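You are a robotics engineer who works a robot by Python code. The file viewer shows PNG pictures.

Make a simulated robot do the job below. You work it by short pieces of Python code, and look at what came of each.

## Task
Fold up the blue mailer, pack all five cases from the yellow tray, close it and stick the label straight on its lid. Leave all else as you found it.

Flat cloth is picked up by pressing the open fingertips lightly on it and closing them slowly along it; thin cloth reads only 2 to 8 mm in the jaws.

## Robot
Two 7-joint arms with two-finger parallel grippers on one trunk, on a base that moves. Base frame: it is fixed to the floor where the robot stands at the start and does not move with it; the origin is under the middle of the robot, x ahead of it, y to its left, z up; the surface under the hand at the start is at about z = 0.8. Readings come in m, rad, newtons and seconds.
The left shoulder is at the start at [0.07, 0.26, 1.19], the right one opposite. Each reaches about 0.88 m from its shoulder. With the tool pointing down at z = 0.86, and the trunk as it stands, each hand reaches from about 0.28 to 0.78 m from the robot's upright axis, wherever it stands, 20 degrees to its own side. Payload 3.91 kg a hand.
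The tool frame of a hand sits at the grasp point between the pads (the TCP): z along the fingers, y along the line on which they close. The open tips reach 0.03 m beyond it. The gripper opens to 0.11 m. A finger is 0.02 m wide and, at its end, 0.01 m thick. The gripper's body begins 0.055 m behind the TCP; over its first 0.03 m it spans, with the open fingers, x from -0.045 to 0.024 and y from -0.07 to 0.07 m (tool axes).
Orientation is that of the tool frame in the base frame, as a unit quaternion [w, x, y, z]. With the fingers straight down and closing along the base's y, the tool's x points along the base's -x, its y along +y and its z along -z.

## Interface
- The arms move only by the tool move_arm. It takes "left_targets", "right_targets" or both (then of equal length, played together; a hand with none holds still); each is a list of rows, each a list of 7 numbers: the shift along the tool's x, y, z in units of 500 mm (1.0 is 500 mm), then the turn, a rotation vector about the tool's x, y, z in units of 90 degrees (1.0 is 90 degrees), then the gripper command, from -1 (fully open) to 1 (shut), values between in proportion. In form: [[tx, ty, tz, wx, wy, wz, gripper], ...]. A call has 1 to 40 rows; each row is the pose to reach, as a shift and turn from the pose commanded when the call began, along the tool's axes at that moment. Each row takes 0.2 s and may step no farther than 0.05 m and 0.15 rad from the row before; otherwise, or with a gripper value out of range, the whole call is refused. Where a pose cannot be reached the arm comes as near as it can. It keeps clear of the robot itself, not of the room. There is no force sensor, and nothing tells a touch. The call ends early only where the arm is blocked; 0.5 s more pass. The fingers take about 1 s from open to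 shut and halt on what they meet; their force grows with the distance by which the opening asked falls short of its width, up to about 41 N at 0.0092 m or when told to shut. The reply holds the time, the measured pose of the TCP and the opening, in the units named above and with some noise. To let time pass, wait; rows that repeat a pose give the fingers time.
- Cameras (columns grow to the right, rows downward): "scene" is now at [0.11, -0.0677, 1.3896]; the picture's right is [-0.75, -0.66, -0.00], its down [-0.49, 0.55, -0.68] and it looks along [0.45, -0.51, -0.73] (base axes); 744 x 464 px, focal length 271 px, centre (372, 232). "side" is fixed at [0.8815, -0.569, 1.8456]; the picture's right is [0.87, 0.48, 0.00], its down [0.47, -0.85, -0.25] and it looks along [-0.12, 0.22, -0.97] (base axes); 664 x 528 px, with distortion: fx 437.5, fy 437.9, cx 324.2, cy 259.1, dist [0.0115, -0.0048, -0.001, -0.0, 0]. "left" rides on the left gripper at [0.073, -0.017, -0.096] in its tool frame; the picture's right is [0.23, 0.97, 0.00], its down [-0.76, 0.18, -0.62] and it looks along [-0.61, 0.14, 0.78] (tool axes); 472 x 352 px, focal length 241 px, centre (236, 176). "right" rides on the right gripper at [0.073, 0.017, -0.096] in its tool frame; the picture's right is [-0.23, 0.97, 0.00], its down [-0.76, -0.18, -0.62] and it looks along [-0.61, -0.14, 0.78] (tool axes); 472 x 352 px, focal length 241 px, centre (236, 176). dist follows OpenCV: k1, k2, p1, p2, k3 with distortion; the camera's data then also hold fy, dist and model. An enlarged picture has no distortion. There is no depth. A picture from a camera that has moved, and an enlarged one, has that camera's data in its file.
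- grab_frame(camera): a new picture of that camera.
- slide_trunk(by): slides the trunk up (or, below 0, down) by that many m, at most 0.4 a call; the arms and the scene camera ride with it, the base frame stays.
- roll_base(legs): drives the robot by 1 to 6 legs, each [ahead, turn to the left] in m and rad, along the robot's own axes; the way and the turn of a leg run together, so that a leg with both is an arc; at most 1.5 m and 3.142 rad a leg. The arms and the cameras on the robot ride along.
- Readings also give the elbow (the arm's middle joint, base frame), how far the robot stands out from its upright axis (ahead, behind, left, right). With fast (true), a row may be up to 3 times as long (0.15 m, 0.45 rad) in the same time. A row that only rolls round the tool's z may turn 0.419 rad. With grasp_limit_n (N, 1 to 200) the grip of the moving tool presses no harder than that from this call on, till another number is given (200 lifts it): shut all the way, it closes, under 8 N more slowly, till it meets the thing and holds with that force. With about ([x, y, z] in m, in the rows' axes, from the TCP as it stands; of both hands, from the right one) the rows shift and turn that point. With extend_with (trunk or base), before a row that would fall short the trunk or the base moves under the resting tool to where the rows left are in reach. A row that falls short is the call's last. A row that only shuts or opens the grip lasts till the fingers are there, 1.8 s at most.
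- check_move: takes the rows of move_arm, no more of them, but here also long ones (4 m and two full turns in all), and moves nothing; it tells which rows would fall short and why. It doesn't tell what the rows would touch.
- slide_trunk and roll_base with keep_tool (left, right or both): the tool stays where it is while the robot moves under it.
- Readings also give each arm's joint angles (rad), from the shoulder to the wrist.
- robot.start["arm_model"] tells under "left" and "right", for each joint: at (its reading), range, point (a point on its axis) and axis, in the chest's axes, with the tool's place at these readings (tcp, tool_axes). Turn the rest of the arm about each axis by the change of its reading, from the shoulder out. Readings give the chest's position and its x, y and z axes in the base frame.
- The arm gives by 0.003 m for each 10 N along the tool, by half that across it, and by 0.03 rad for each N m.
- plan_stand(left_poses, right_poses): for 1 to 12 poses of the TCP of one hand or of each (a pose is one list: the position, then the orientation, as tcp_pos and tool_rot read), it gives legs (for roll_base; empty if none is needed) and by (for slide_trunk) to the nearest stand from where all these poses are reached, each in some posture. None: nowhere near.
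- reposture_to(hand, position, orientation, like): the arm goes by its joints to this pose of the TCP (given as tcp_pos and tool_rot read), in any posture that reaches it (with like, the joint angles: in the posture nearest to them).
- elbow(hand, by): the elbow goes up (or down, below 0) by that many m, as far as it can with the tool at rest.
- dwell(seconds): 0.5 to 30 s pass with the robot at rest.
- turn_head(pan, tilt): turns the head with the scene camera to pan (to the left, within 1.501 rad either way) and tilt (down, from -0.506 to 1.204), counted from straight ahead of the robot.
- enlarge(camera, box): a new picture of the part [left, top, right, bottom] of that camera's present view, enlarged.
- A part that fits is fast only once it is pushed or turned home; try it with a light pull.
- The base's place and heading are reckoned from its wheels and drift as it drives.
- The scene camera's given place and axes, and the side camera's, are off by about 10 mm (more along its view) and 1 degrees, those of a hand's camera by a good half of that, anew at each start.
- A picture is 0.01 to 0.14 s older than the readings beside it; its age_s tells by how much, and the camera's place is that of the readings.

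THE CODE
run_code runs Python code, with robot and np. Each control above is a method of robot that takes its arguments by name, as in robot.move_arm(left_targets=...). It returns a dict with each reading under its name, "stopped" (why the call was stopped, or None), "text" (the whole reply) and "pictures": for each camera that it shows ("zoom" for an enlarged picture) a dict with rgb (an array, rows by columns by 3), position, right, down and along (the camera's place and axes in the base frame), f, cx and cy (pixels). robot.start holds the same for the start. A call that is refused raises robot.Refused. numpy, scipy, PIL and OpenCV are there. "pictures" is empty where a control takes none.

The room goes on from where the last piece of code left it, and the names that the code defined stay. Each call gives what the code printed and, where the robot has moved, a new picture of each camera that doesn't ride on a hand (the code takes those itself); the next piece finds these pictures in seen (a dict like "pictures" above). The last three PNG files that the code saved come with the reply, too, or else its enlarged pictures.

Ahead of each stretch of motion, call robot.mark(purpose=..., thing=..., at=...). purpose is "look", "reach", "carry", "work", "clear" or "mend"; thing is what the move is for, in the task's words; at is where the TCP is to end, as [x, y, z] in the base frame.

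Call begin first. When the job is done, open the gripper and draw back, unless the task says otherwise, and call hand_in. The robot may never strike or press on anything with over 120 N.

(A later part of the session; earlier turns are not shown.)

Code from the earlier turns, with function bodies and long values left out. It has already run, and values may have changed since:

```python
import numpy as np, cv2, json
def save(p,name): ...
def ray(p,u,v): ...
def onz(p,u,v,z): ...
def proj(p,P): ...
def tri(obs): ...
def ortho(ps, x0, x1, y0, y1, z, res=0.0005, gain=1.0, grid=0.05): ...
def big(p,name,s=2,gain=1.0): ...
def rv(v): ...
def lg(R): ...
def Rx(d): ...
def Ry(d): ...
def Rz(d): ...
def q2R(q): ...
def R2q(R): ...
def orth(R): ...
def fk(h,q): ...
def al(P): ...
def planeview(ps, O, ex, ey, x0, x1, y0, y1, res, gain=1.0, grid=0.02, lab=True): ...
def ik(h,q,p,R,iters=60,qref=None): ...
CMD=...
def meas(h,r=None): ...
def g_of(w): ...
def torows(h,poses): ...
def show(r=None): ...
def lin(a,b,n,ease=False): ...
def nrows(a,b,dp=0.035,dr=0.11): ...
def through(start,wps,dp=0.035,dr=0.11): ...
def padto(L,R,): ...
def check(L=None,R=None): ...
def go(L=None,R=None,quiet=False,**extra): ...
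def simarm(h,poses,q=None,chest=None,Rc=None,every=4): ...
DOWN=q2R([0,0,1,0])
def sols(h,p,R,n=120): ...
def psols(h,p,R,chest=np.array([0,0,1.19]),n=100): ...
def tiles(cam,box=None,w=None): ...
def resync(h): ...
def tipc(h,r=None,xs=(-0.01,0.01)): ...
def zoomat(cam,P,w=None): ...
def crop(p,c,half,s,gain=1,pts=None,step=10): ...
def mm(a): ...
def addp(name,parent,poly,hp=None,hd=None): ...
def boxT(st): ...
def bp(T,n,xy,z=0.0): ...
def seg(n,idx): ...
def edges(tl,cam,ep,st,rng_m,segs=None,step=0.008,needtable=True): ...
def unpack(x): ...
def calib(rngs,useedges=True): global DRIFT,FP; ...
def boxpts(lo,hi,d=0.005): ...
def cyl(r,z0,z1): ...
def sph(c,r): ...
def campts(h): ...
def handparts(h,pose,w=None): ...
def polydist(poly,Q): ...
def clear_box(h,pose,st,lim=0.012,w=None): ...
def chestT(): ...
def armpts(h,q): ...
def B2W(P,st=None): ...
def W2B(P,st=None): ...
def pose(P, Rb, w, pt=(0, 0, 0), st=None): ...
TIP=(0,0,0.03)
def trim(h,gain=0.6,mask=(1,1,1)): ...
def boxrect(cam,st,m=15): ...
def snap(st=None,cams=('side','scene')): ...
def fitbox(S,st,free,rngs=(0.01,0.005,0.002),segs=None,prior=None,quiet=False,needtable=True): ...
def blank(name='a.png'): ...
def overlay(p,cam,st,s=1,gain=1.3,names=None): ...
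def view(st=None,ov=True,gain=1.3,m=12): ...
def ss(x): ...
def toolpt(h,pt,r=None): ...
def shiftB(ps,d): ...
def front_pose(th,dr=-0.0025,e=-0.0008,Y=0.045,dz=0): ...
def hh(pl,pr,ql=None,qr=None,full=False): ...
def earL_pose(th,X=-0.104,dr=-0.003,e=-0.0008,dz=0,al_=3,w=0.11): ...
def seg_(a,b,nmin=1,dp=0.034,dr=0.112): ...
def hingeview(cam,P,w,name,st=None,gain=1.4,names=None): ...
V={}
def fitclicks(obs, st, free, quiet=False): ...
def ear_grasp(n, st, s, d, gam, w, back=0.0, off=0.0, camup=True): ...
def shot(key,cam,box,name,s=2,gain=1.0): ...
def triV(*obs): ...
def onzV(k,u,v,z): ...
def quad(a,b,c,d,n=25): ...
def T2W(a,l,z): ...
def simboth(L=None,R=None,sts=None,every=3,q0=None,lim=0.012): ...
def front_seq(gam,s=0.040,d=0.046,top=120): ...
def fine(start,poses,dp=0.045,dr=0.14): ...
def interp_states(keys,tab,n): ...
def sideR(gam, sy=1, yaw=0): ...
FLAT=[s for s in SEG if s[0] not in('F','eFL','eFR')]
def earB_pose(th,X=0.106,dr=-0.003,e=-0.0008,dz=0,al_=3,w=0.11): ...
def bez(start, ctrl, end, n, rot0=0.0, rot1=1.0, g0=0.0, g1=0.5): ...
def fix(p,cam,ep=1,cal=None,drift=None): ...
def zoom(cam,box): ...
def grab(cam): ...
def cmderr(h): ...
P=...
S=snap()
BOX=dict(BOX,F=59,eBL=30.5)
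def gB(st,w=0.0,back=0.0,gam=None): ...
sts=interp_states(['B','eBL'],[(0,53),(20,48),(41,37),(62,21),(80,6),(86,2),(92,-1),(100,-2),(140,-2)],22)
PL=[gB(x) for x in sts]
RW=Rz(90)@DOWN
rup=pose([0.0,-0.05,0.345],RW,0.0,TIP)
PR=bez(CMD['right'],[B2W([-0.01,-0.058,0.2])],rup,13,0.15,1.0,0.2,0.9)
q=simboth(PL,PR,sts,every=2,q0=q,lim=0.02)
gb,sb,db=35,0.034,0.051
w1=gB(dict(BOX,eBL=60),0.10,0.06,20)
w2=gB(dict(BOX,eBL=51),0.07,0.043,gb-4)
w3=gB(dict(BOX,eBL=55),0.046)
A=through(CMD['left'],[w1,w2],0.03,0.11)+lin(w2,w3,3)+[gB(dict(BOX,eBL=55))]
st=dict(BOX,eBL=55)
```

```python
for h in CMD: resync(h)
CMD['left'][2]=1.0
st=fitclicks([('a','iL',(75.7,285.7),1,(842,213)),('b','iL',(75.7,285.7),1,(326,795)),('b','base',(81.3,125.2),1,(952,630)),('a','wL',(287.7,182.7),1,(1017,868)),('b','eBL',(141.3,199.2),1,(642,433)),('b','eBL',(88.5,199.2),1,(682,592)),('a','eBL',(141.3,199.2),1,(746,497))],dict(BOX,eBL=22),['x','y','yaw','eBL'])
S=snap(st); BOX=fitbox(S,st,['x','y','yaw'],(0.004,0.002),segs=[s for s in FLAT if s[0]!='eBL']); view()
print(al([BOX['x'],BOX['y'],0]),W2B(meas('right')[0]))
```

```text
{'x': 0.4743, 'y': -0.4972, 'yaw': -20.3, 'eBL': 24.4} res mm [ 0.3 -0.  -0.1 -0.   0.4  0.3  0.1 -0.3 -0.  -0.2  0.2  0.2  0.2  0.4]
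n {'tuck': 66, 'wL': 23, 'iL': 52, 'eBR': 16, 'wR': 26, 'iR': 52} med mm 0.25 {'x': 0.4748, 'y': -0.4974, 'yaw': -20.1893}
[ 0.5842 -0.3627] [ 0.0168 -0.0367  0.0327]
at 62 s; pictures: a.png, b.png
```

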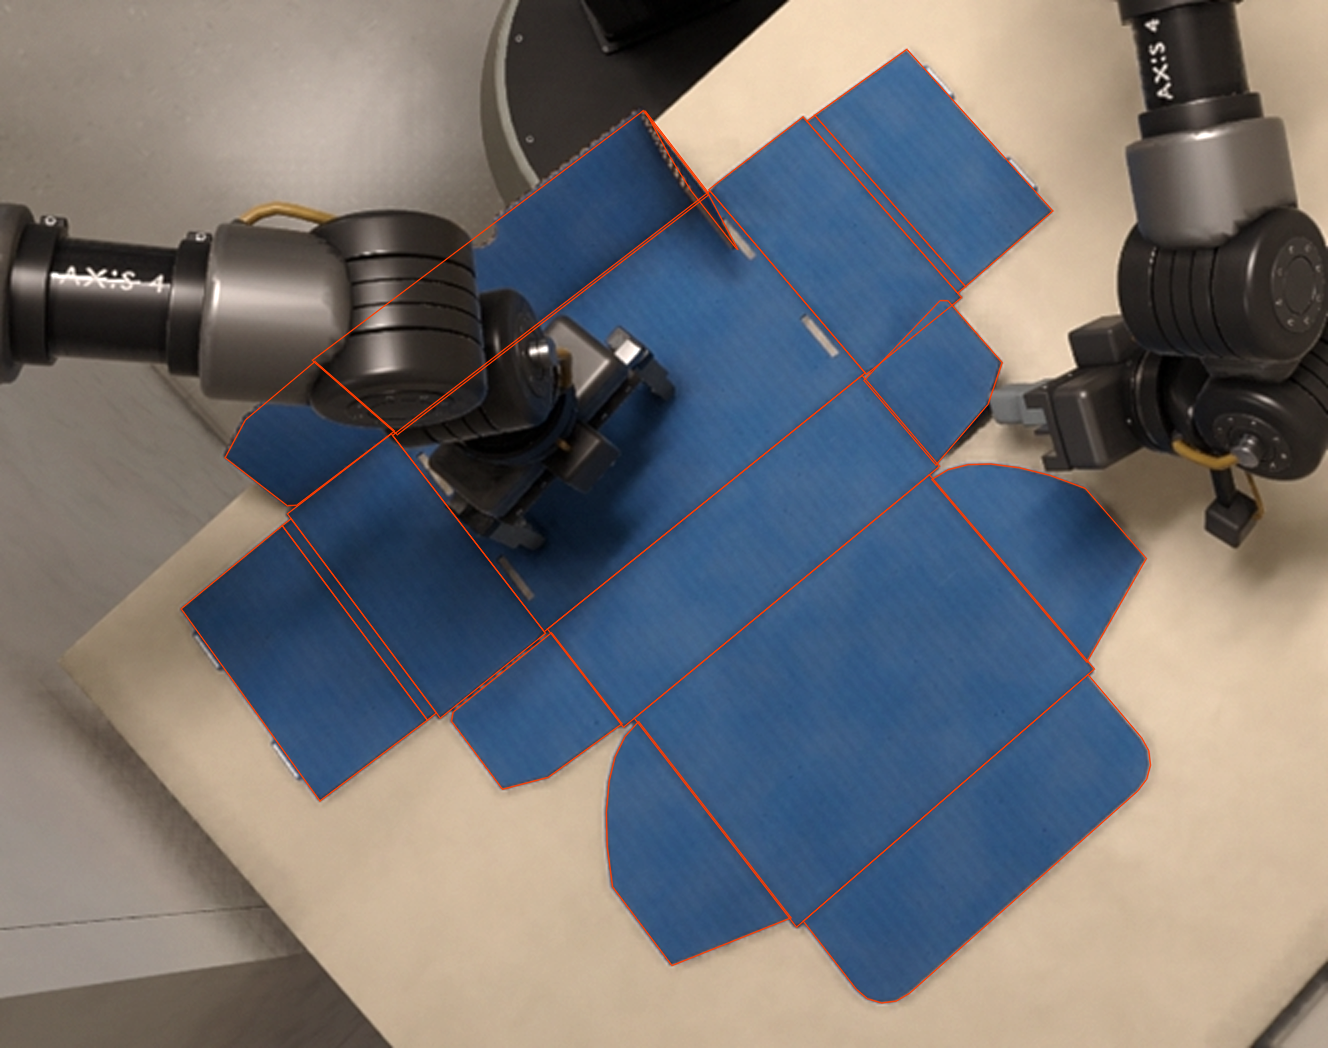

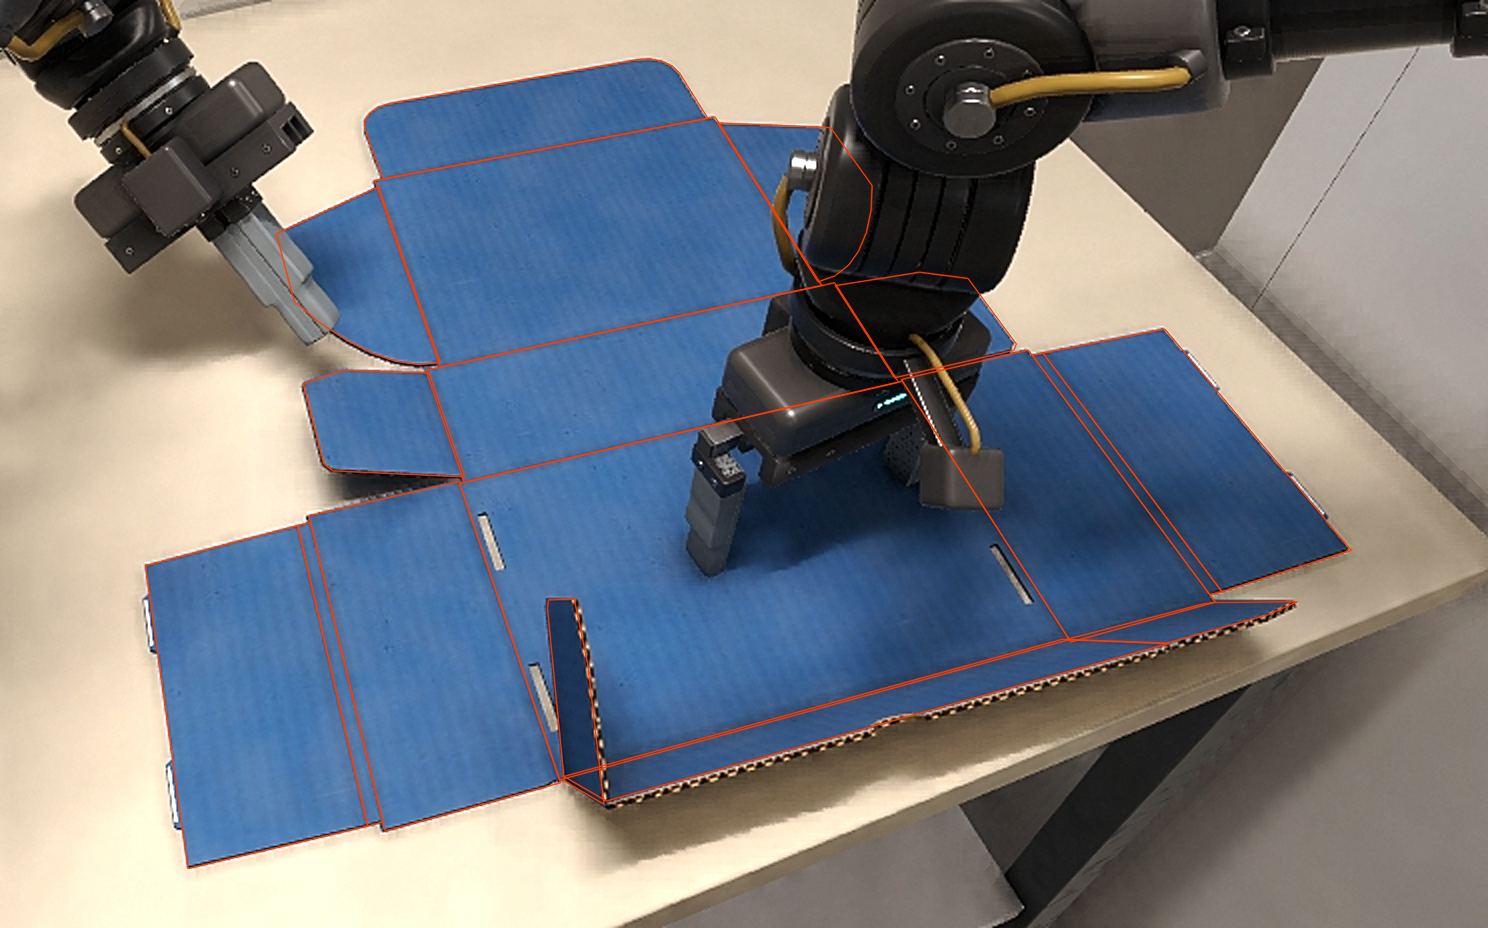

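```python
def gB2(th,back,w,off=0.0): return ear_grasp('eBL',dict(BOX,eBL=th),sb,db,gb,w,back=back,off=off)
W=[gB2(45,0.058,0.045),gB2(40,0.052,0.056),gB2(40,0.036,0.054),gB2(40,0.024,0.048),gB2(46,0.011,0.040),gB2(53,0.0,0.030)]
a=CMD['left']
for b in W:
    print([clear_box('left',p,BOX,0.02) for p in lin(a,b,2)]); a=b
q=simboth(W,None,None,every=1); check(W); blank()
```

```text
[{'f-:eBL': 18.9}, {}]
[{'f-:eBL': 18.1}, {'f-:eBL': 16.2, 'f-:table': 17.9}]
[{'f-:eBL': 9.7, 'f-:table': 14.1}, {'f-:eBL': 6.1, 'f-:table': 10.3}]
[{'f-:eBL': 4.7, 'f-:table': 8.3}, {'f-:eBL': 3.3, 'f-:table': 6.3}]
[{'f-:eBL': -1.5, 'f-:table': 6.9}, {'f-:eBL': -1.5, 'f-:table': 7.5}]
[{'f-:eBL': -1.4, 'f-:table': 8.3}, {'f-:eBL': -1.5, 'f-:table': 9.0}]
0  hh 0.188  l q[ 1.5  0.1 -2.2  0.6 -0.7  1.4 -0.6] ENV 0.020
1  hh 0.186  l q[ 1.4  0.2 -2.1  0.6 -0.6  1.4 -0.6] ENV 0.007
2  hh 0.173  l q[ 1.4  0.2 -2.1  0.7 -0.6  1.3 -0.6] ENV 0.017
3  hh 0.164  l q[ 1.4  0.2 -2.1  0.7 -0.7  1.3 -0.6] ENV 0.026
4  hh 0.152  l q[ 1.4  0.1 -2.1  0.7 -0.7  1.2 -0.6] ENV 0.052
5  hh 0.144  l q[ 1.5  0.1 -2.2  0.7 -0.8  1.2 -0.5]
every row is in reach
at 62 s; pictures: scene, side, a.png
```

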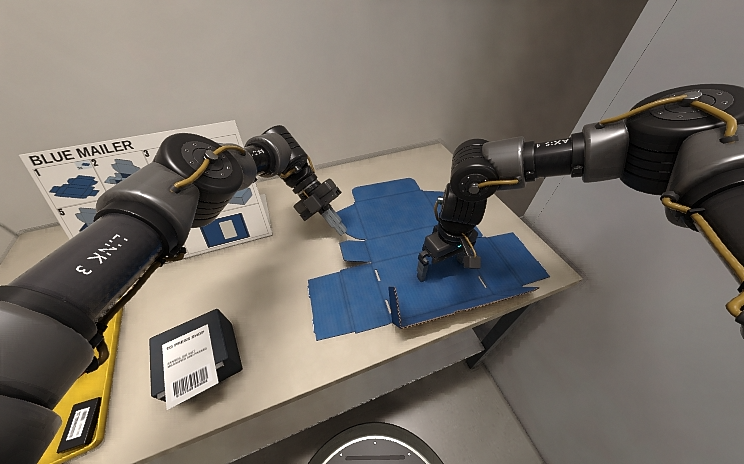

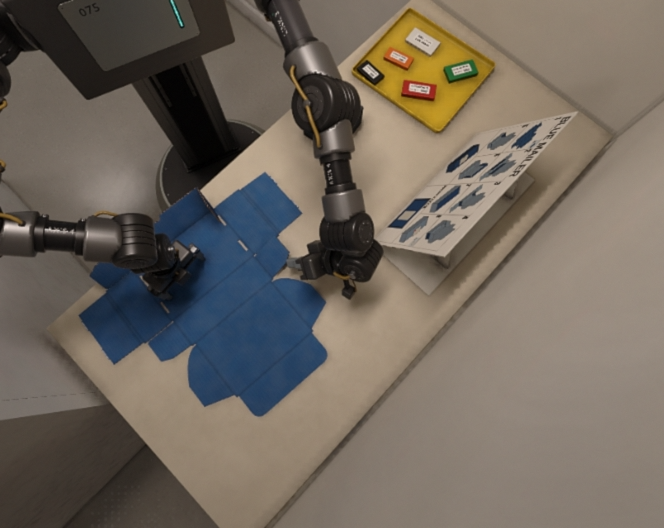

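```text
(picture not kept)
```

```python
W=[gB2(53,0.056,0.06,-0.004),gB2(53,0.047,0.06,-0.015),gB2(53,0.034,0.06,-0.016),gB2(53,0.022,0.06,-0.014)]
W2=[gB2(53,0.013,0.05,-0.007),gB2(54,0.005,0.04,-0.002),gB2(55,0.0,0.03)]
a=CMD['left']
for b in W+W2:
    print([clear_box('left',p,BOX,0.02) for p in lin(a,b,2)]); a=b
q=simboth(W+W2,None,None,every=2)
PL=[[CMD['left'][0],CMD['left'][1],g_of(0.06)]]+fine([CMD['left'][0],CMD['left'][1],g_of(0.06)],W,0.013)
rp=[CMD['right'][0]-[0,0,0.006],CMD['right'][1],-1.0]
robot.mark(purpose='mend',thing='left back ear of the blue mailer',at=list(map(float,W[-1][0])))
go(PL,[rp])
V['a']=hingeview('left',B2W([0.13,0.17,0.03]),400,'a.png')
V['b']=hingeview('scene',B2W([0.11,0.15,0.03]),130,'b.png')
```

```text
[{'f-:eBL': 19.1}, {}]
[{'f-:eBL': 18.6}, {'f-:eBL': 16.3}]
[{'f-:eBL': 11.1, 'f-:table': 17.2}, {'f-:eBL': 8.1, 'f-:table': 12.6}]
[{'f-:eBL': 6.9, 'f-:table': 9.3}, {'f-:eBL': 5.9, 'f-:table': 6.0}]
[{'f-:eBL': 0.9, 'f-:table': 6.6}, {'f-:eBL': -1.5, 'f-:table': 7.3}]
[{'f-:eBL': -1.4, 'f-:table': 8.1}, {'f-:eBL': -1.5, 'f-:table': 8.9}]
[{'f-:eBL': -1.5, 'f-:table': 9.6}, {'f-:eBL': -1.5, 'f-:table': 10.3}]
0  hh 0.176  l q[ 1.5  0.1 -2.3  0.6 -0.7  1.4 -0.5] ENV 0.047
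2  hh 0.167  l q[ 1.5  0.1 -2.2  0.7 -0.7  1.3 -0.5] ENV 0.048
4  hh 0.150  l q[ 1.5  0.1 -2.2  0.7 -0.7  1.3 -0.5]
6  hh 0.143  l q[ 1.5  0.  -2.2  0.7 -0.7  1.2 -0.5]
t 64.5 stopped None chest [0.1471, -0.1015, 1.1888] out [0.751, 0.284, 0.351, 0.437]
left p [ 0.6881 -0.3863  0.8551] err mm [-1.  -1.6  0.6] rot [ 0.1 -0.1  0. ] w 0.0598 q [ 1.48  0.09 -2.22  0.67 -0.71  1.27 -0.51] elbow(a,l,z) [0.681 0.033] 1.1354
right p [ 0.4784 -0.5381  0.8326] err mm [ 0.5 -0.5  5.6] rot [-0.2 -0.1 -0.1] w 0.11 q [ 1.63  0.35 -2.03  1.67 -1.13  0.02  2.43] elbow(a,l,z) [ 0.45  -0.554] 1.1978
at 65 s; pictures: scene, side, a.png, b.png
```

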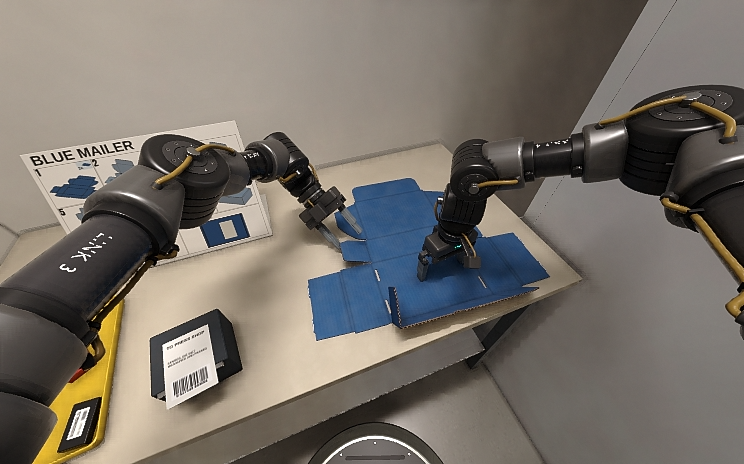

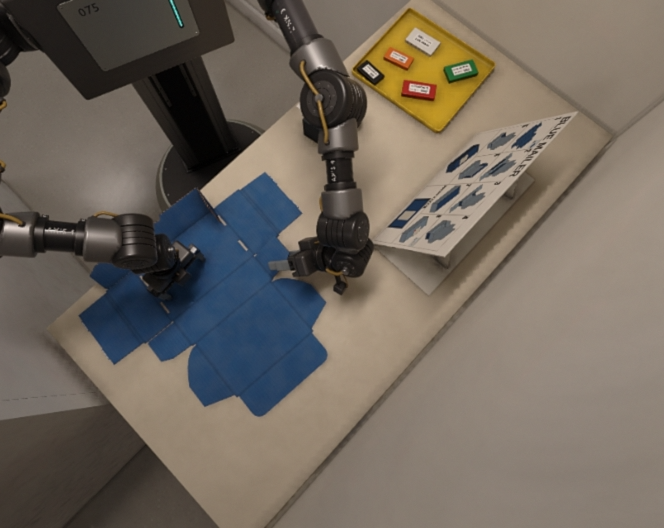

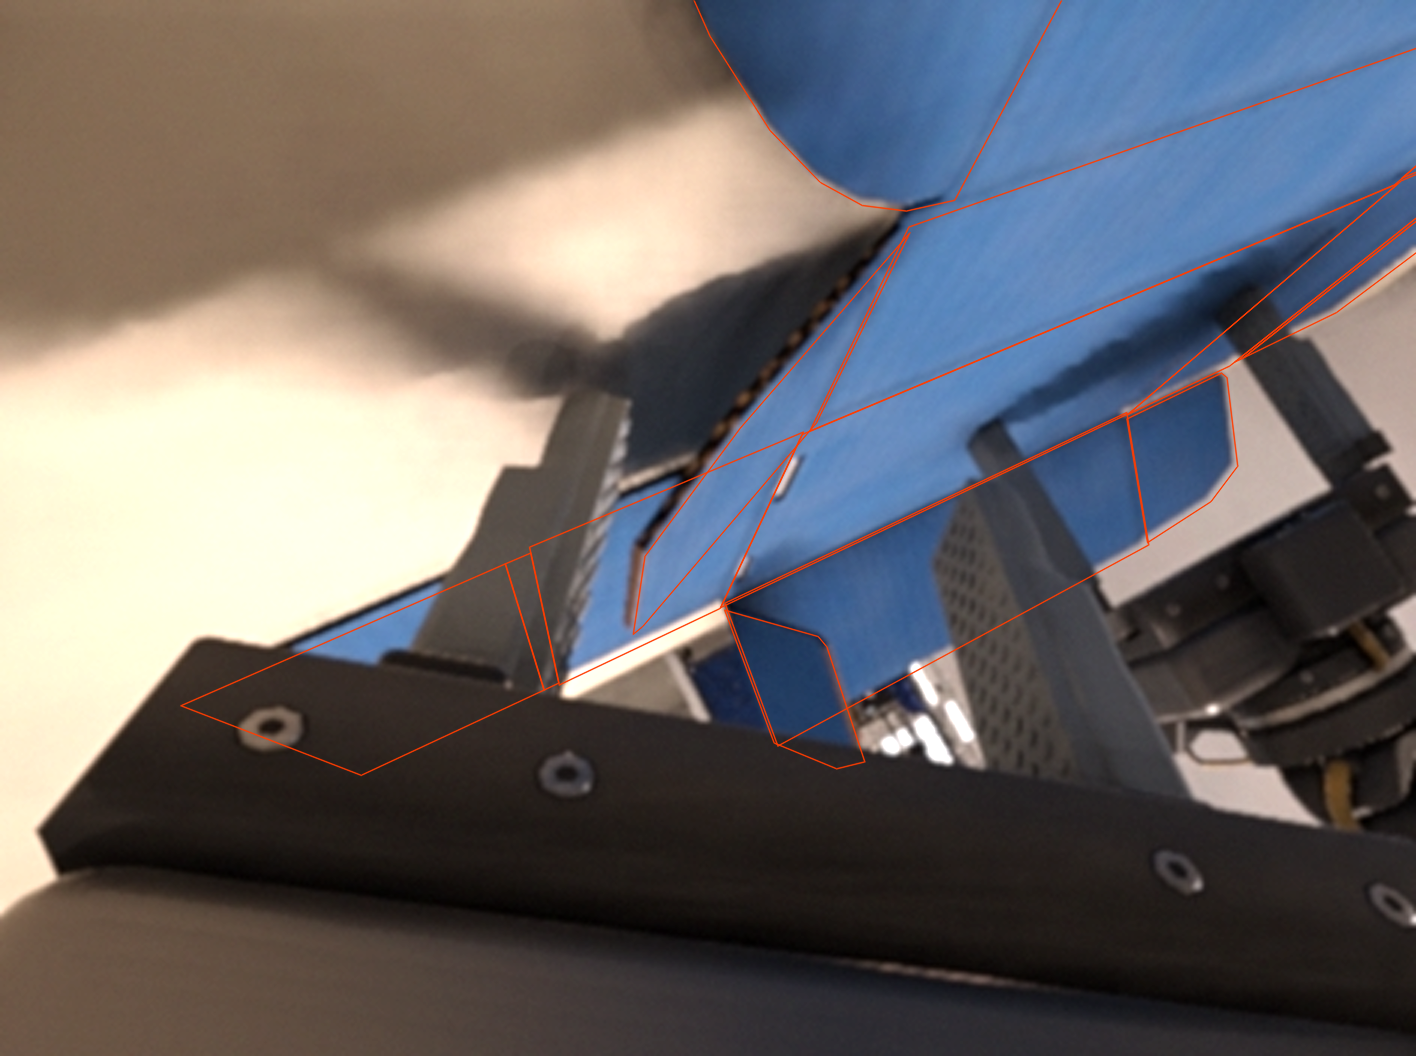

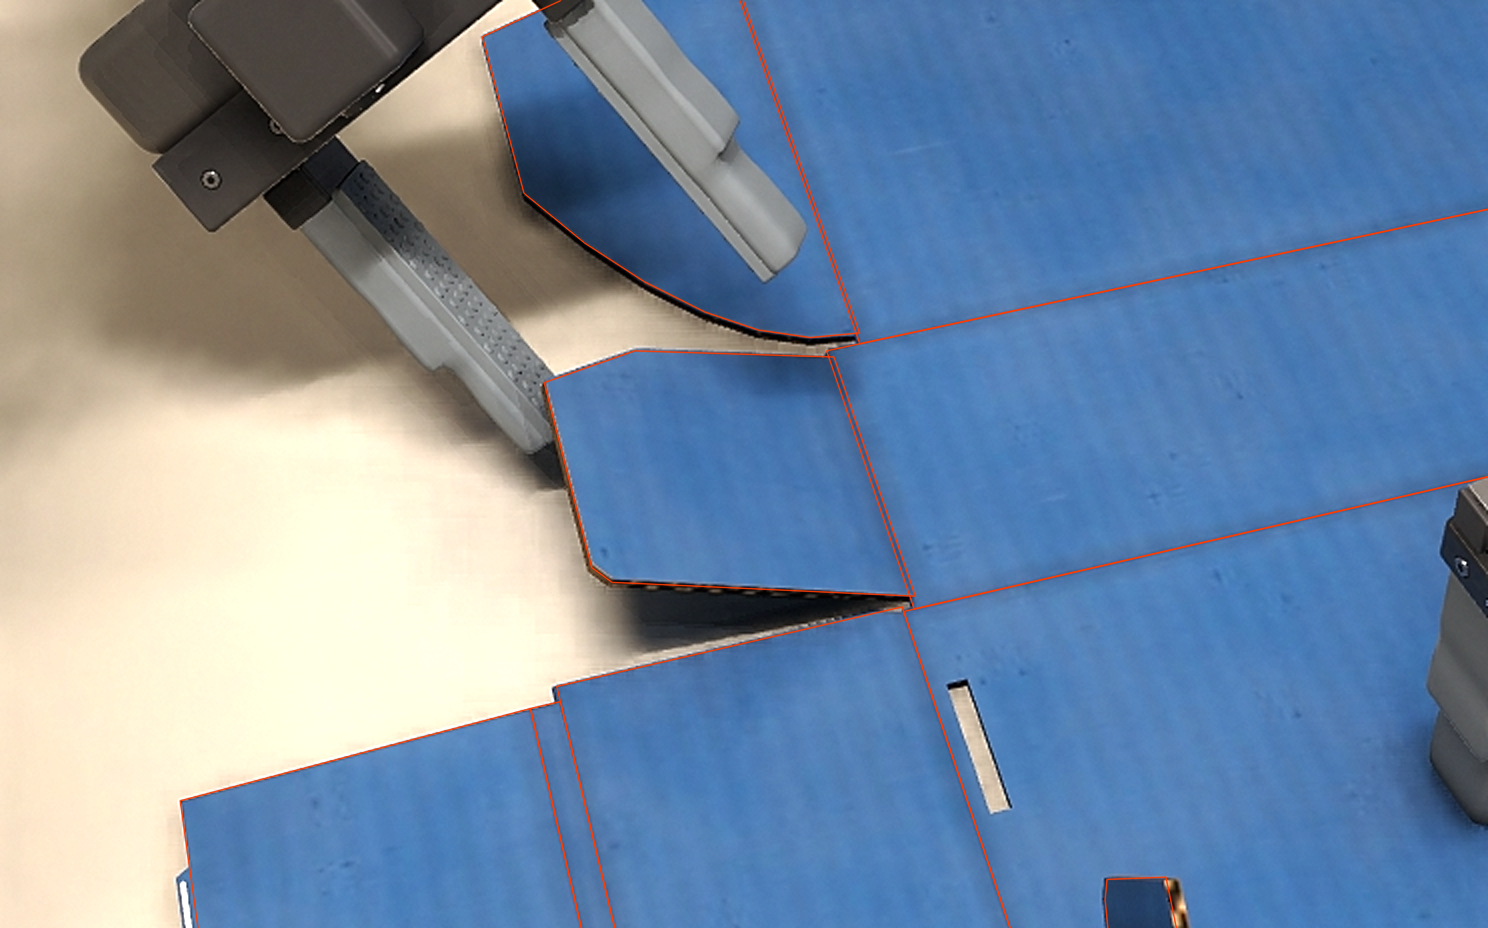

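```python
P=fine(CMD['left'],W2,0.013)+[gB2(55,0,0.0)]
robot.mark(purpose='reach',thing='left back ear of the blue mailer',at=list(map(float,P[-1][0])))
go(P); st=dict(BOX,eBL=55)
S=snap(st); BOX=fitbox(S,st,['x','y','yaw'],(0.004,0.002),segs=[s for s in FLAT if s[0]!='eBL'])
V['a']=hingeview('side',B2W([0.11,0.15,0.03]),180,'a.png')
V['b']=hingeview('scene',B2W([0.11,0.15,0.03]),150,'b.png')
```

```text
t 66.2 stopped None chest [0.1475, -0.1012, 1.1888] out [0.746, 0.284, 0.336, 0.437]
left p [ 0.6693 -0.403   0.85  ] err mm [ 0.2 -0.4  0.2] rot [ 0.  -0.1  0.5] w 0.002 q [ 1.47  0.04 -2.2   0.67 -0.73  1.23 -0.47] elbow(a,l,z) [0.675 0.018] 1.1342
right p [ 0.4786 -0.5395  0.8332] err mm [ 0.7 -1.9  6.2] rot [-0.2 -0.1 -0.1] w 0.11 q [ 1.63  0.35 -2.03  1.67 -1.13  0.02  2.43] elbow(a,l,z) [ 0.447 -0.557] 1.1953
n {'tuck': 63, 'wL': 13, 'iL': 52, 'eBR': 16, 'wR': 26, 'iR': 52} med mm 0.13 {'x': 0.475, 'y': -0.4977, 'yaw': -20.231}
at 66 s; pictures: scene, side, a.png, b.png
```

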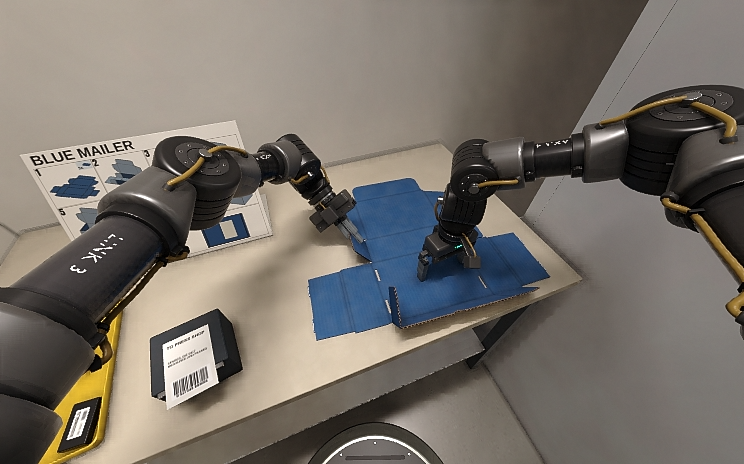

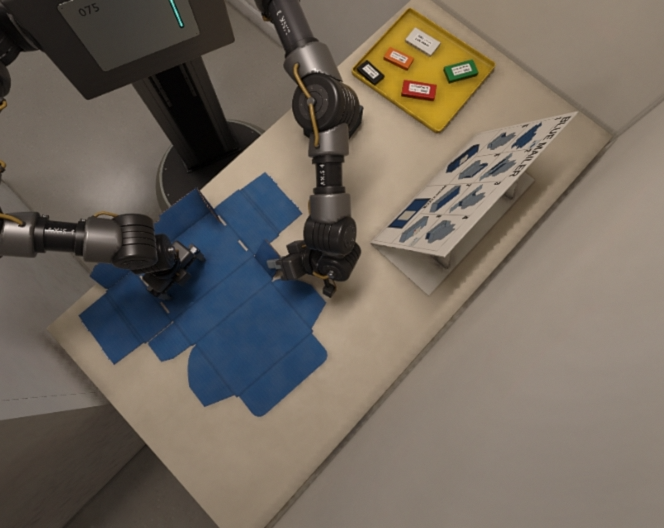

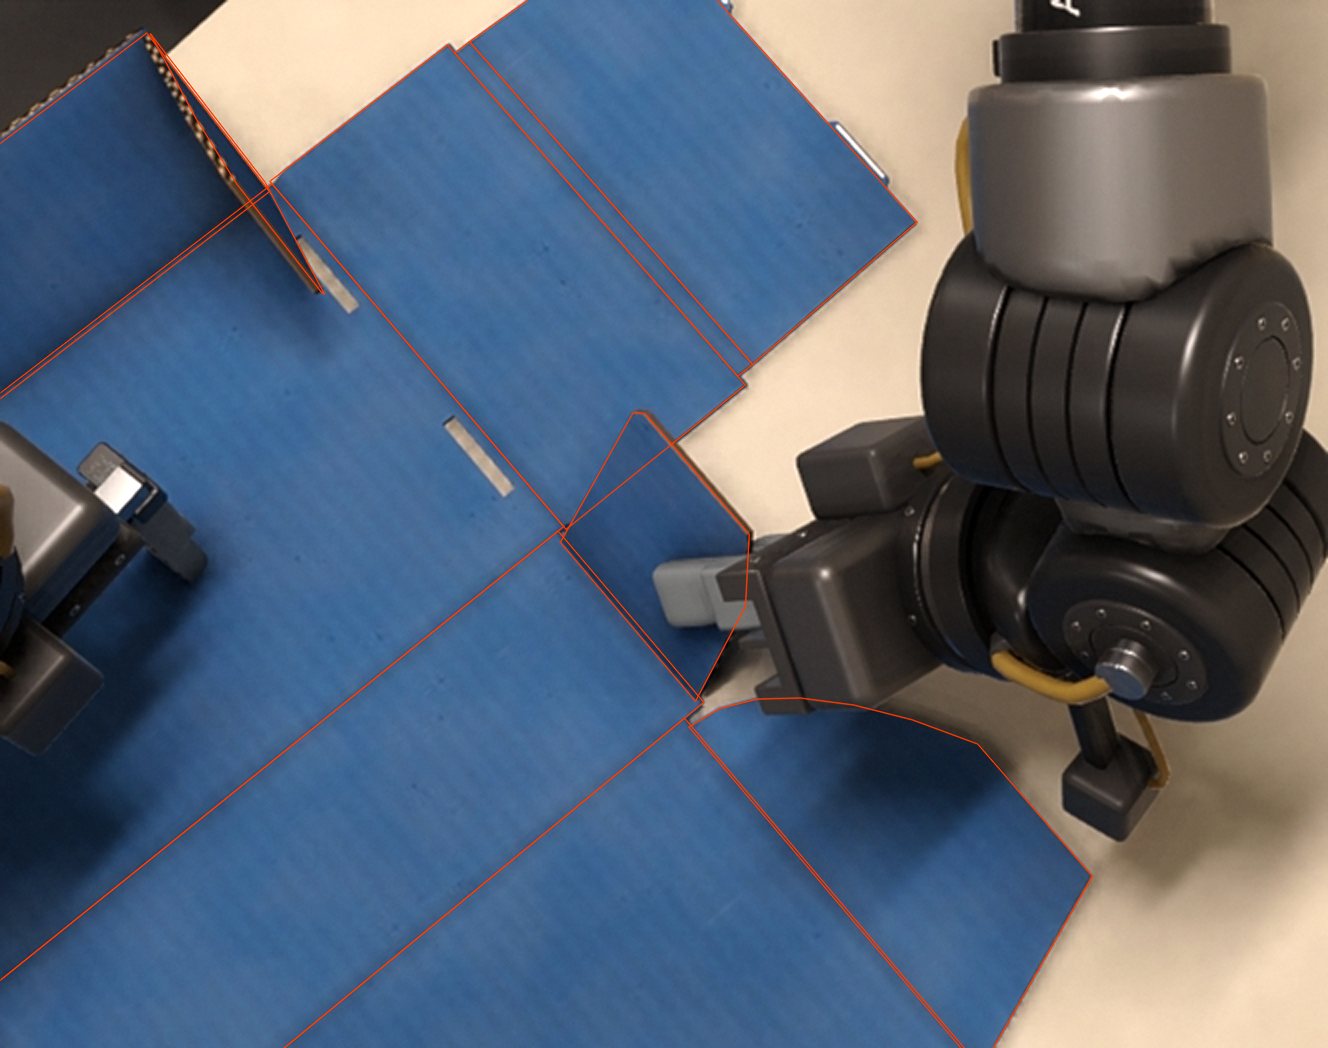

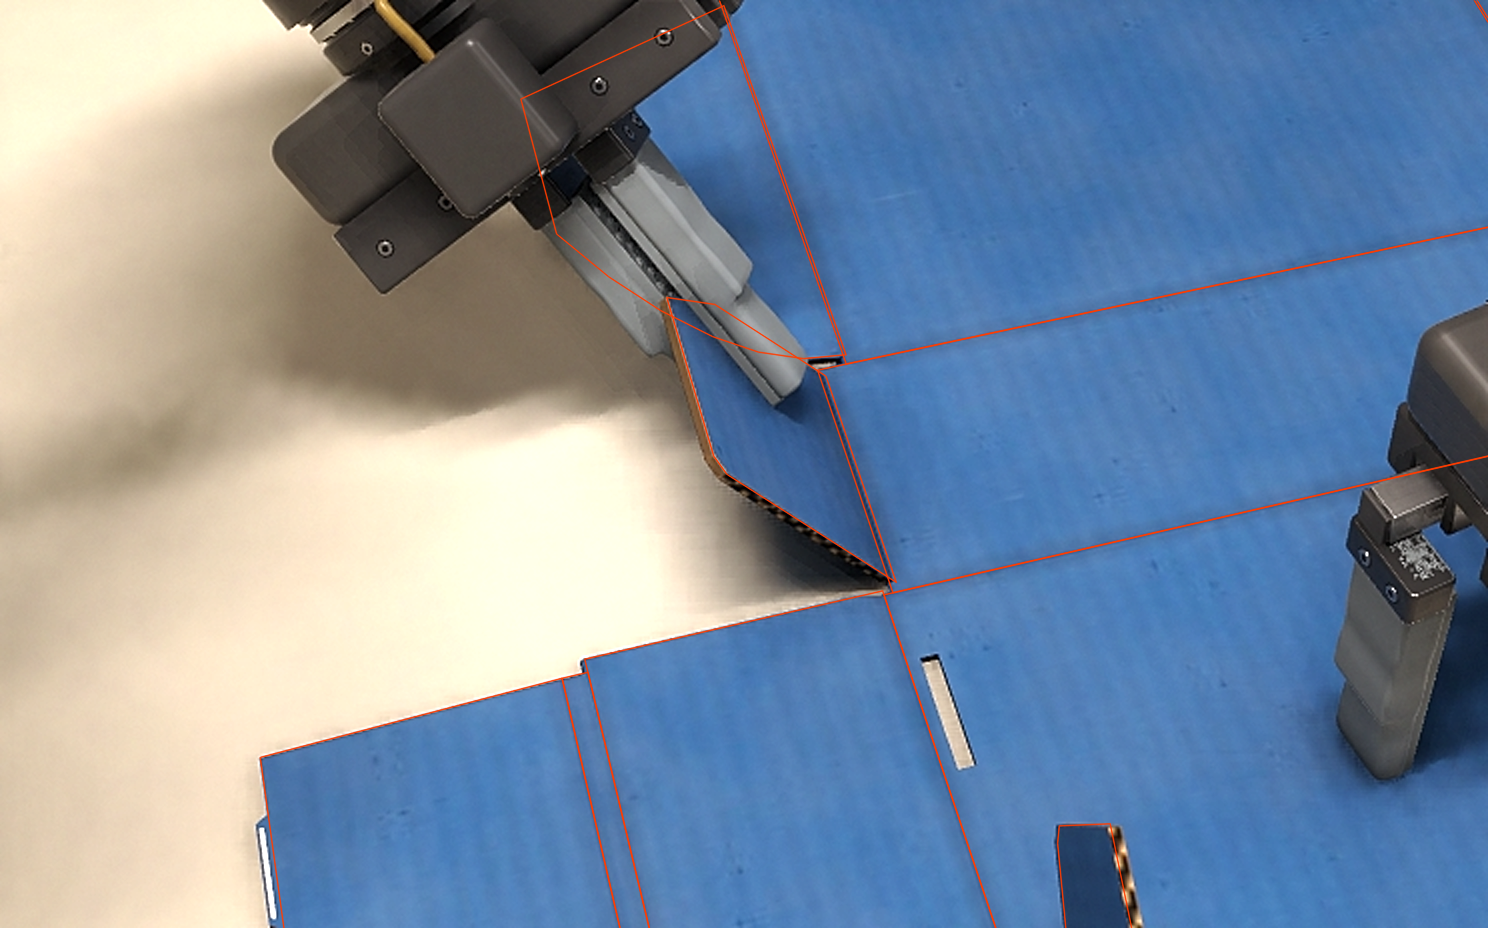

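```python
sts=interp_states(['B','eBL'],[(0,55),(20,49),(41,36),(58,21)],10)+interp_states(['B','eBL'],[(58,21),(72,9),(84,2),(92,-1)],13)
PL=[gB(x) for x in sts]
rup=pose([-0.01,-0.04,0.345],RW,0.0,TIP)
PR=[CMD['right']]*9+bez(CMD['right'],[B2W([-0.01,-0.04,0.2])],rup,14,0.1,1.0,0.2,0.9)
q=simboth(PL,PR,sts,every=3,lim=0.03)
print(len(fine(CMD['left'],PL)),len(fine(CMD['right'],PR)))
```

```text
0  hh 0.148  l q[ 1.5  0.1 -2.   0.9 -0.8  1.  -0.5] {'f+:B': 26.7, 'f+:eBL': -1.5, 'f-:B': 26.7, 'f-:eBL': -1.5, 'f-:table': 24.7} r q[ 1.6  0.3 -2.   1.7 -1.1  0.   2.4] {'f+:base': -1.1, 'f+:table': -3.1, 'f-:base': -1.5, 'f-:oR': 23.4, 'f-:table': -3.5}
3  hh 0.140  l q[ 1.5  0.4 -1.9  1.4 -0.7  0.4 -0.6] {'f+:B': 26.8, 'f+:eBL': -1.5, 'f-:B': 26.8, 'f-:eBL': -1.5, 'cam:wL': 26.4} r q[ 1.6  0.3 -2.   1.7 -1.1  0.   2.4] {'f+:base': -1.1, 'f+:table': -3.1, 'f-:base': -1.5, 'f-:oR': 23.4, 'f-:table': -3.5}
6  hh 0.138  l q[ 1.5  0.5 -1.9  1.6 -0.5  0.2 -0.8] {'f+:B': 26.9, 'f+:eBL': -1.5, 'f-:B': 26.9, 'f-:eBL': -1.5, 'cam:wL': 18.9} r q[ 1.6  0.3 -2.   1.7 -1.1  0.   2.4] {'f+:base': -1.1, 'f+:table': -3.1, 'f-:base': -1.5, 'f-:oR': 23.4, 'f-:table': -3.5}
9  hh 0.139  l q[ 1.4  0.6 -1.9  1.7 -0.3  0.1 -1.2] {'f+:B': 27.2, 'f+:eBL': -1.5, 'f-:B': 27.2, 'f-:eBL': -1.5, 'cam:wL': 12.6} r q[ 1.7  0.4 -2.   1.7 -1.1  0.   2.4] {'f+:base': 8.8, 'f+:table': 11.8, 'f-:base': 8.3, 'f-:oR': 24.6, 'f-:table': 11.3}
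12  hh 0.164  l q[ 1.4  0.6 -1.9  1.7 -0.3  0.1 -1.3] {'f+:B': 27.3, 'f+:eBL': -1.5, 'f-:B': 27.3, 'f-:eBL': -1.5, 'cam:wL': 10.7} r q[ 1.8  0.4 -2.   1.8 -1.2  0.1  2.3] {}
15  hh 0.217  l q[ 1.4  0.6 -2.   1.8 -0.2  0.1 -1.5] {'f+:B': 27.5, 'f+:eBL': -1.5, 'f-:B': 27.5, 'f-:eBL': -1.5, 'cam:wL': 9.6} r q[ 2.   0.4 -2.   1.9 -1.3  0.3  2. ] {}
18  hh 0.256  l q[ 1.4  0.6 -2.   1.8 -0.2  0.1 -1.7] {'f+:B': 27.6, 'f+:eBL': -1.5, 'f-:B': 27.6, 'f-:eBL': -1.5, 'cam:wL': 9.2} r q[ 2.2  0.4 -1.9  1.9 -1.3  0.5  1.6] {}
21  hh 0.270  l q[ 1.4  0.6 -2.   1.8 -0.1 -0.  -1.8] {'f+:B': 27.7, 'f+:eBL': -1.5, 'f-:B': 27.7, 'f-:eBL': -1.5, 'cam:wL': 9.1} r q[ 2.3  0.4 -1.9  1.8 -1.4  0.7  1.1] {}
22  hh 0.275  l q[ 1.4  0.6 -2.   1.8 -0.1 -0.  -1.9] {'f+:B': 27.7, 'f+:eBL': -1.5, 'f-:B': 27.7, 'f-:eBL': -1.5, 'cam:wL': 9.1} r q[ 2.3  0.4 -2.   1.7 -1.4  0.7  1. ] {}
23 23
at 66 s; pictures: none, as the robot has not moved
```

```python
import inspect
robot.mark(purpose='work',thing='back wall of the blue mailer',at=[float(x) for x in PL[-1][0]])
r=go(PL,PR)
BOX=sts[-1]
print(cmderr('left'),cmderr('right'))
view(BOX)
```

```text
t 71.3 stopped None chest [0.1473, -0.1025, 1.1888] out [0.573, 0.284, 0.54, 0.433]
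left p [ 0.6129 -0.3579  0.87  ] err mm [ 0.2 -2.3  0. ] rot [-0.7  1.   0.4] w 0.002 q [ 1.41  0.64 -1.98  1.84 -0.15 -0.03 -1.88] elbow(a,l,z) [0.69  0.237] 1.1284
right p [ 0.4539 -0.5345  1.1746] err mm [ 2.1 -2.7 -0.7] rot [-0.  -0.   0.3] w 0.0701 q [ 2.44  0.34 -2.11  1.76 -1.22  0.75  1.07] elbow(a,l,z) [ 0.343 -0.511] 1.4574
[ 0.9593 -2.1027  0.0156] [ 2.9357 -1.79   -0.683 ]
at 73 s; pictures: scene, side, a.png, b.png
```

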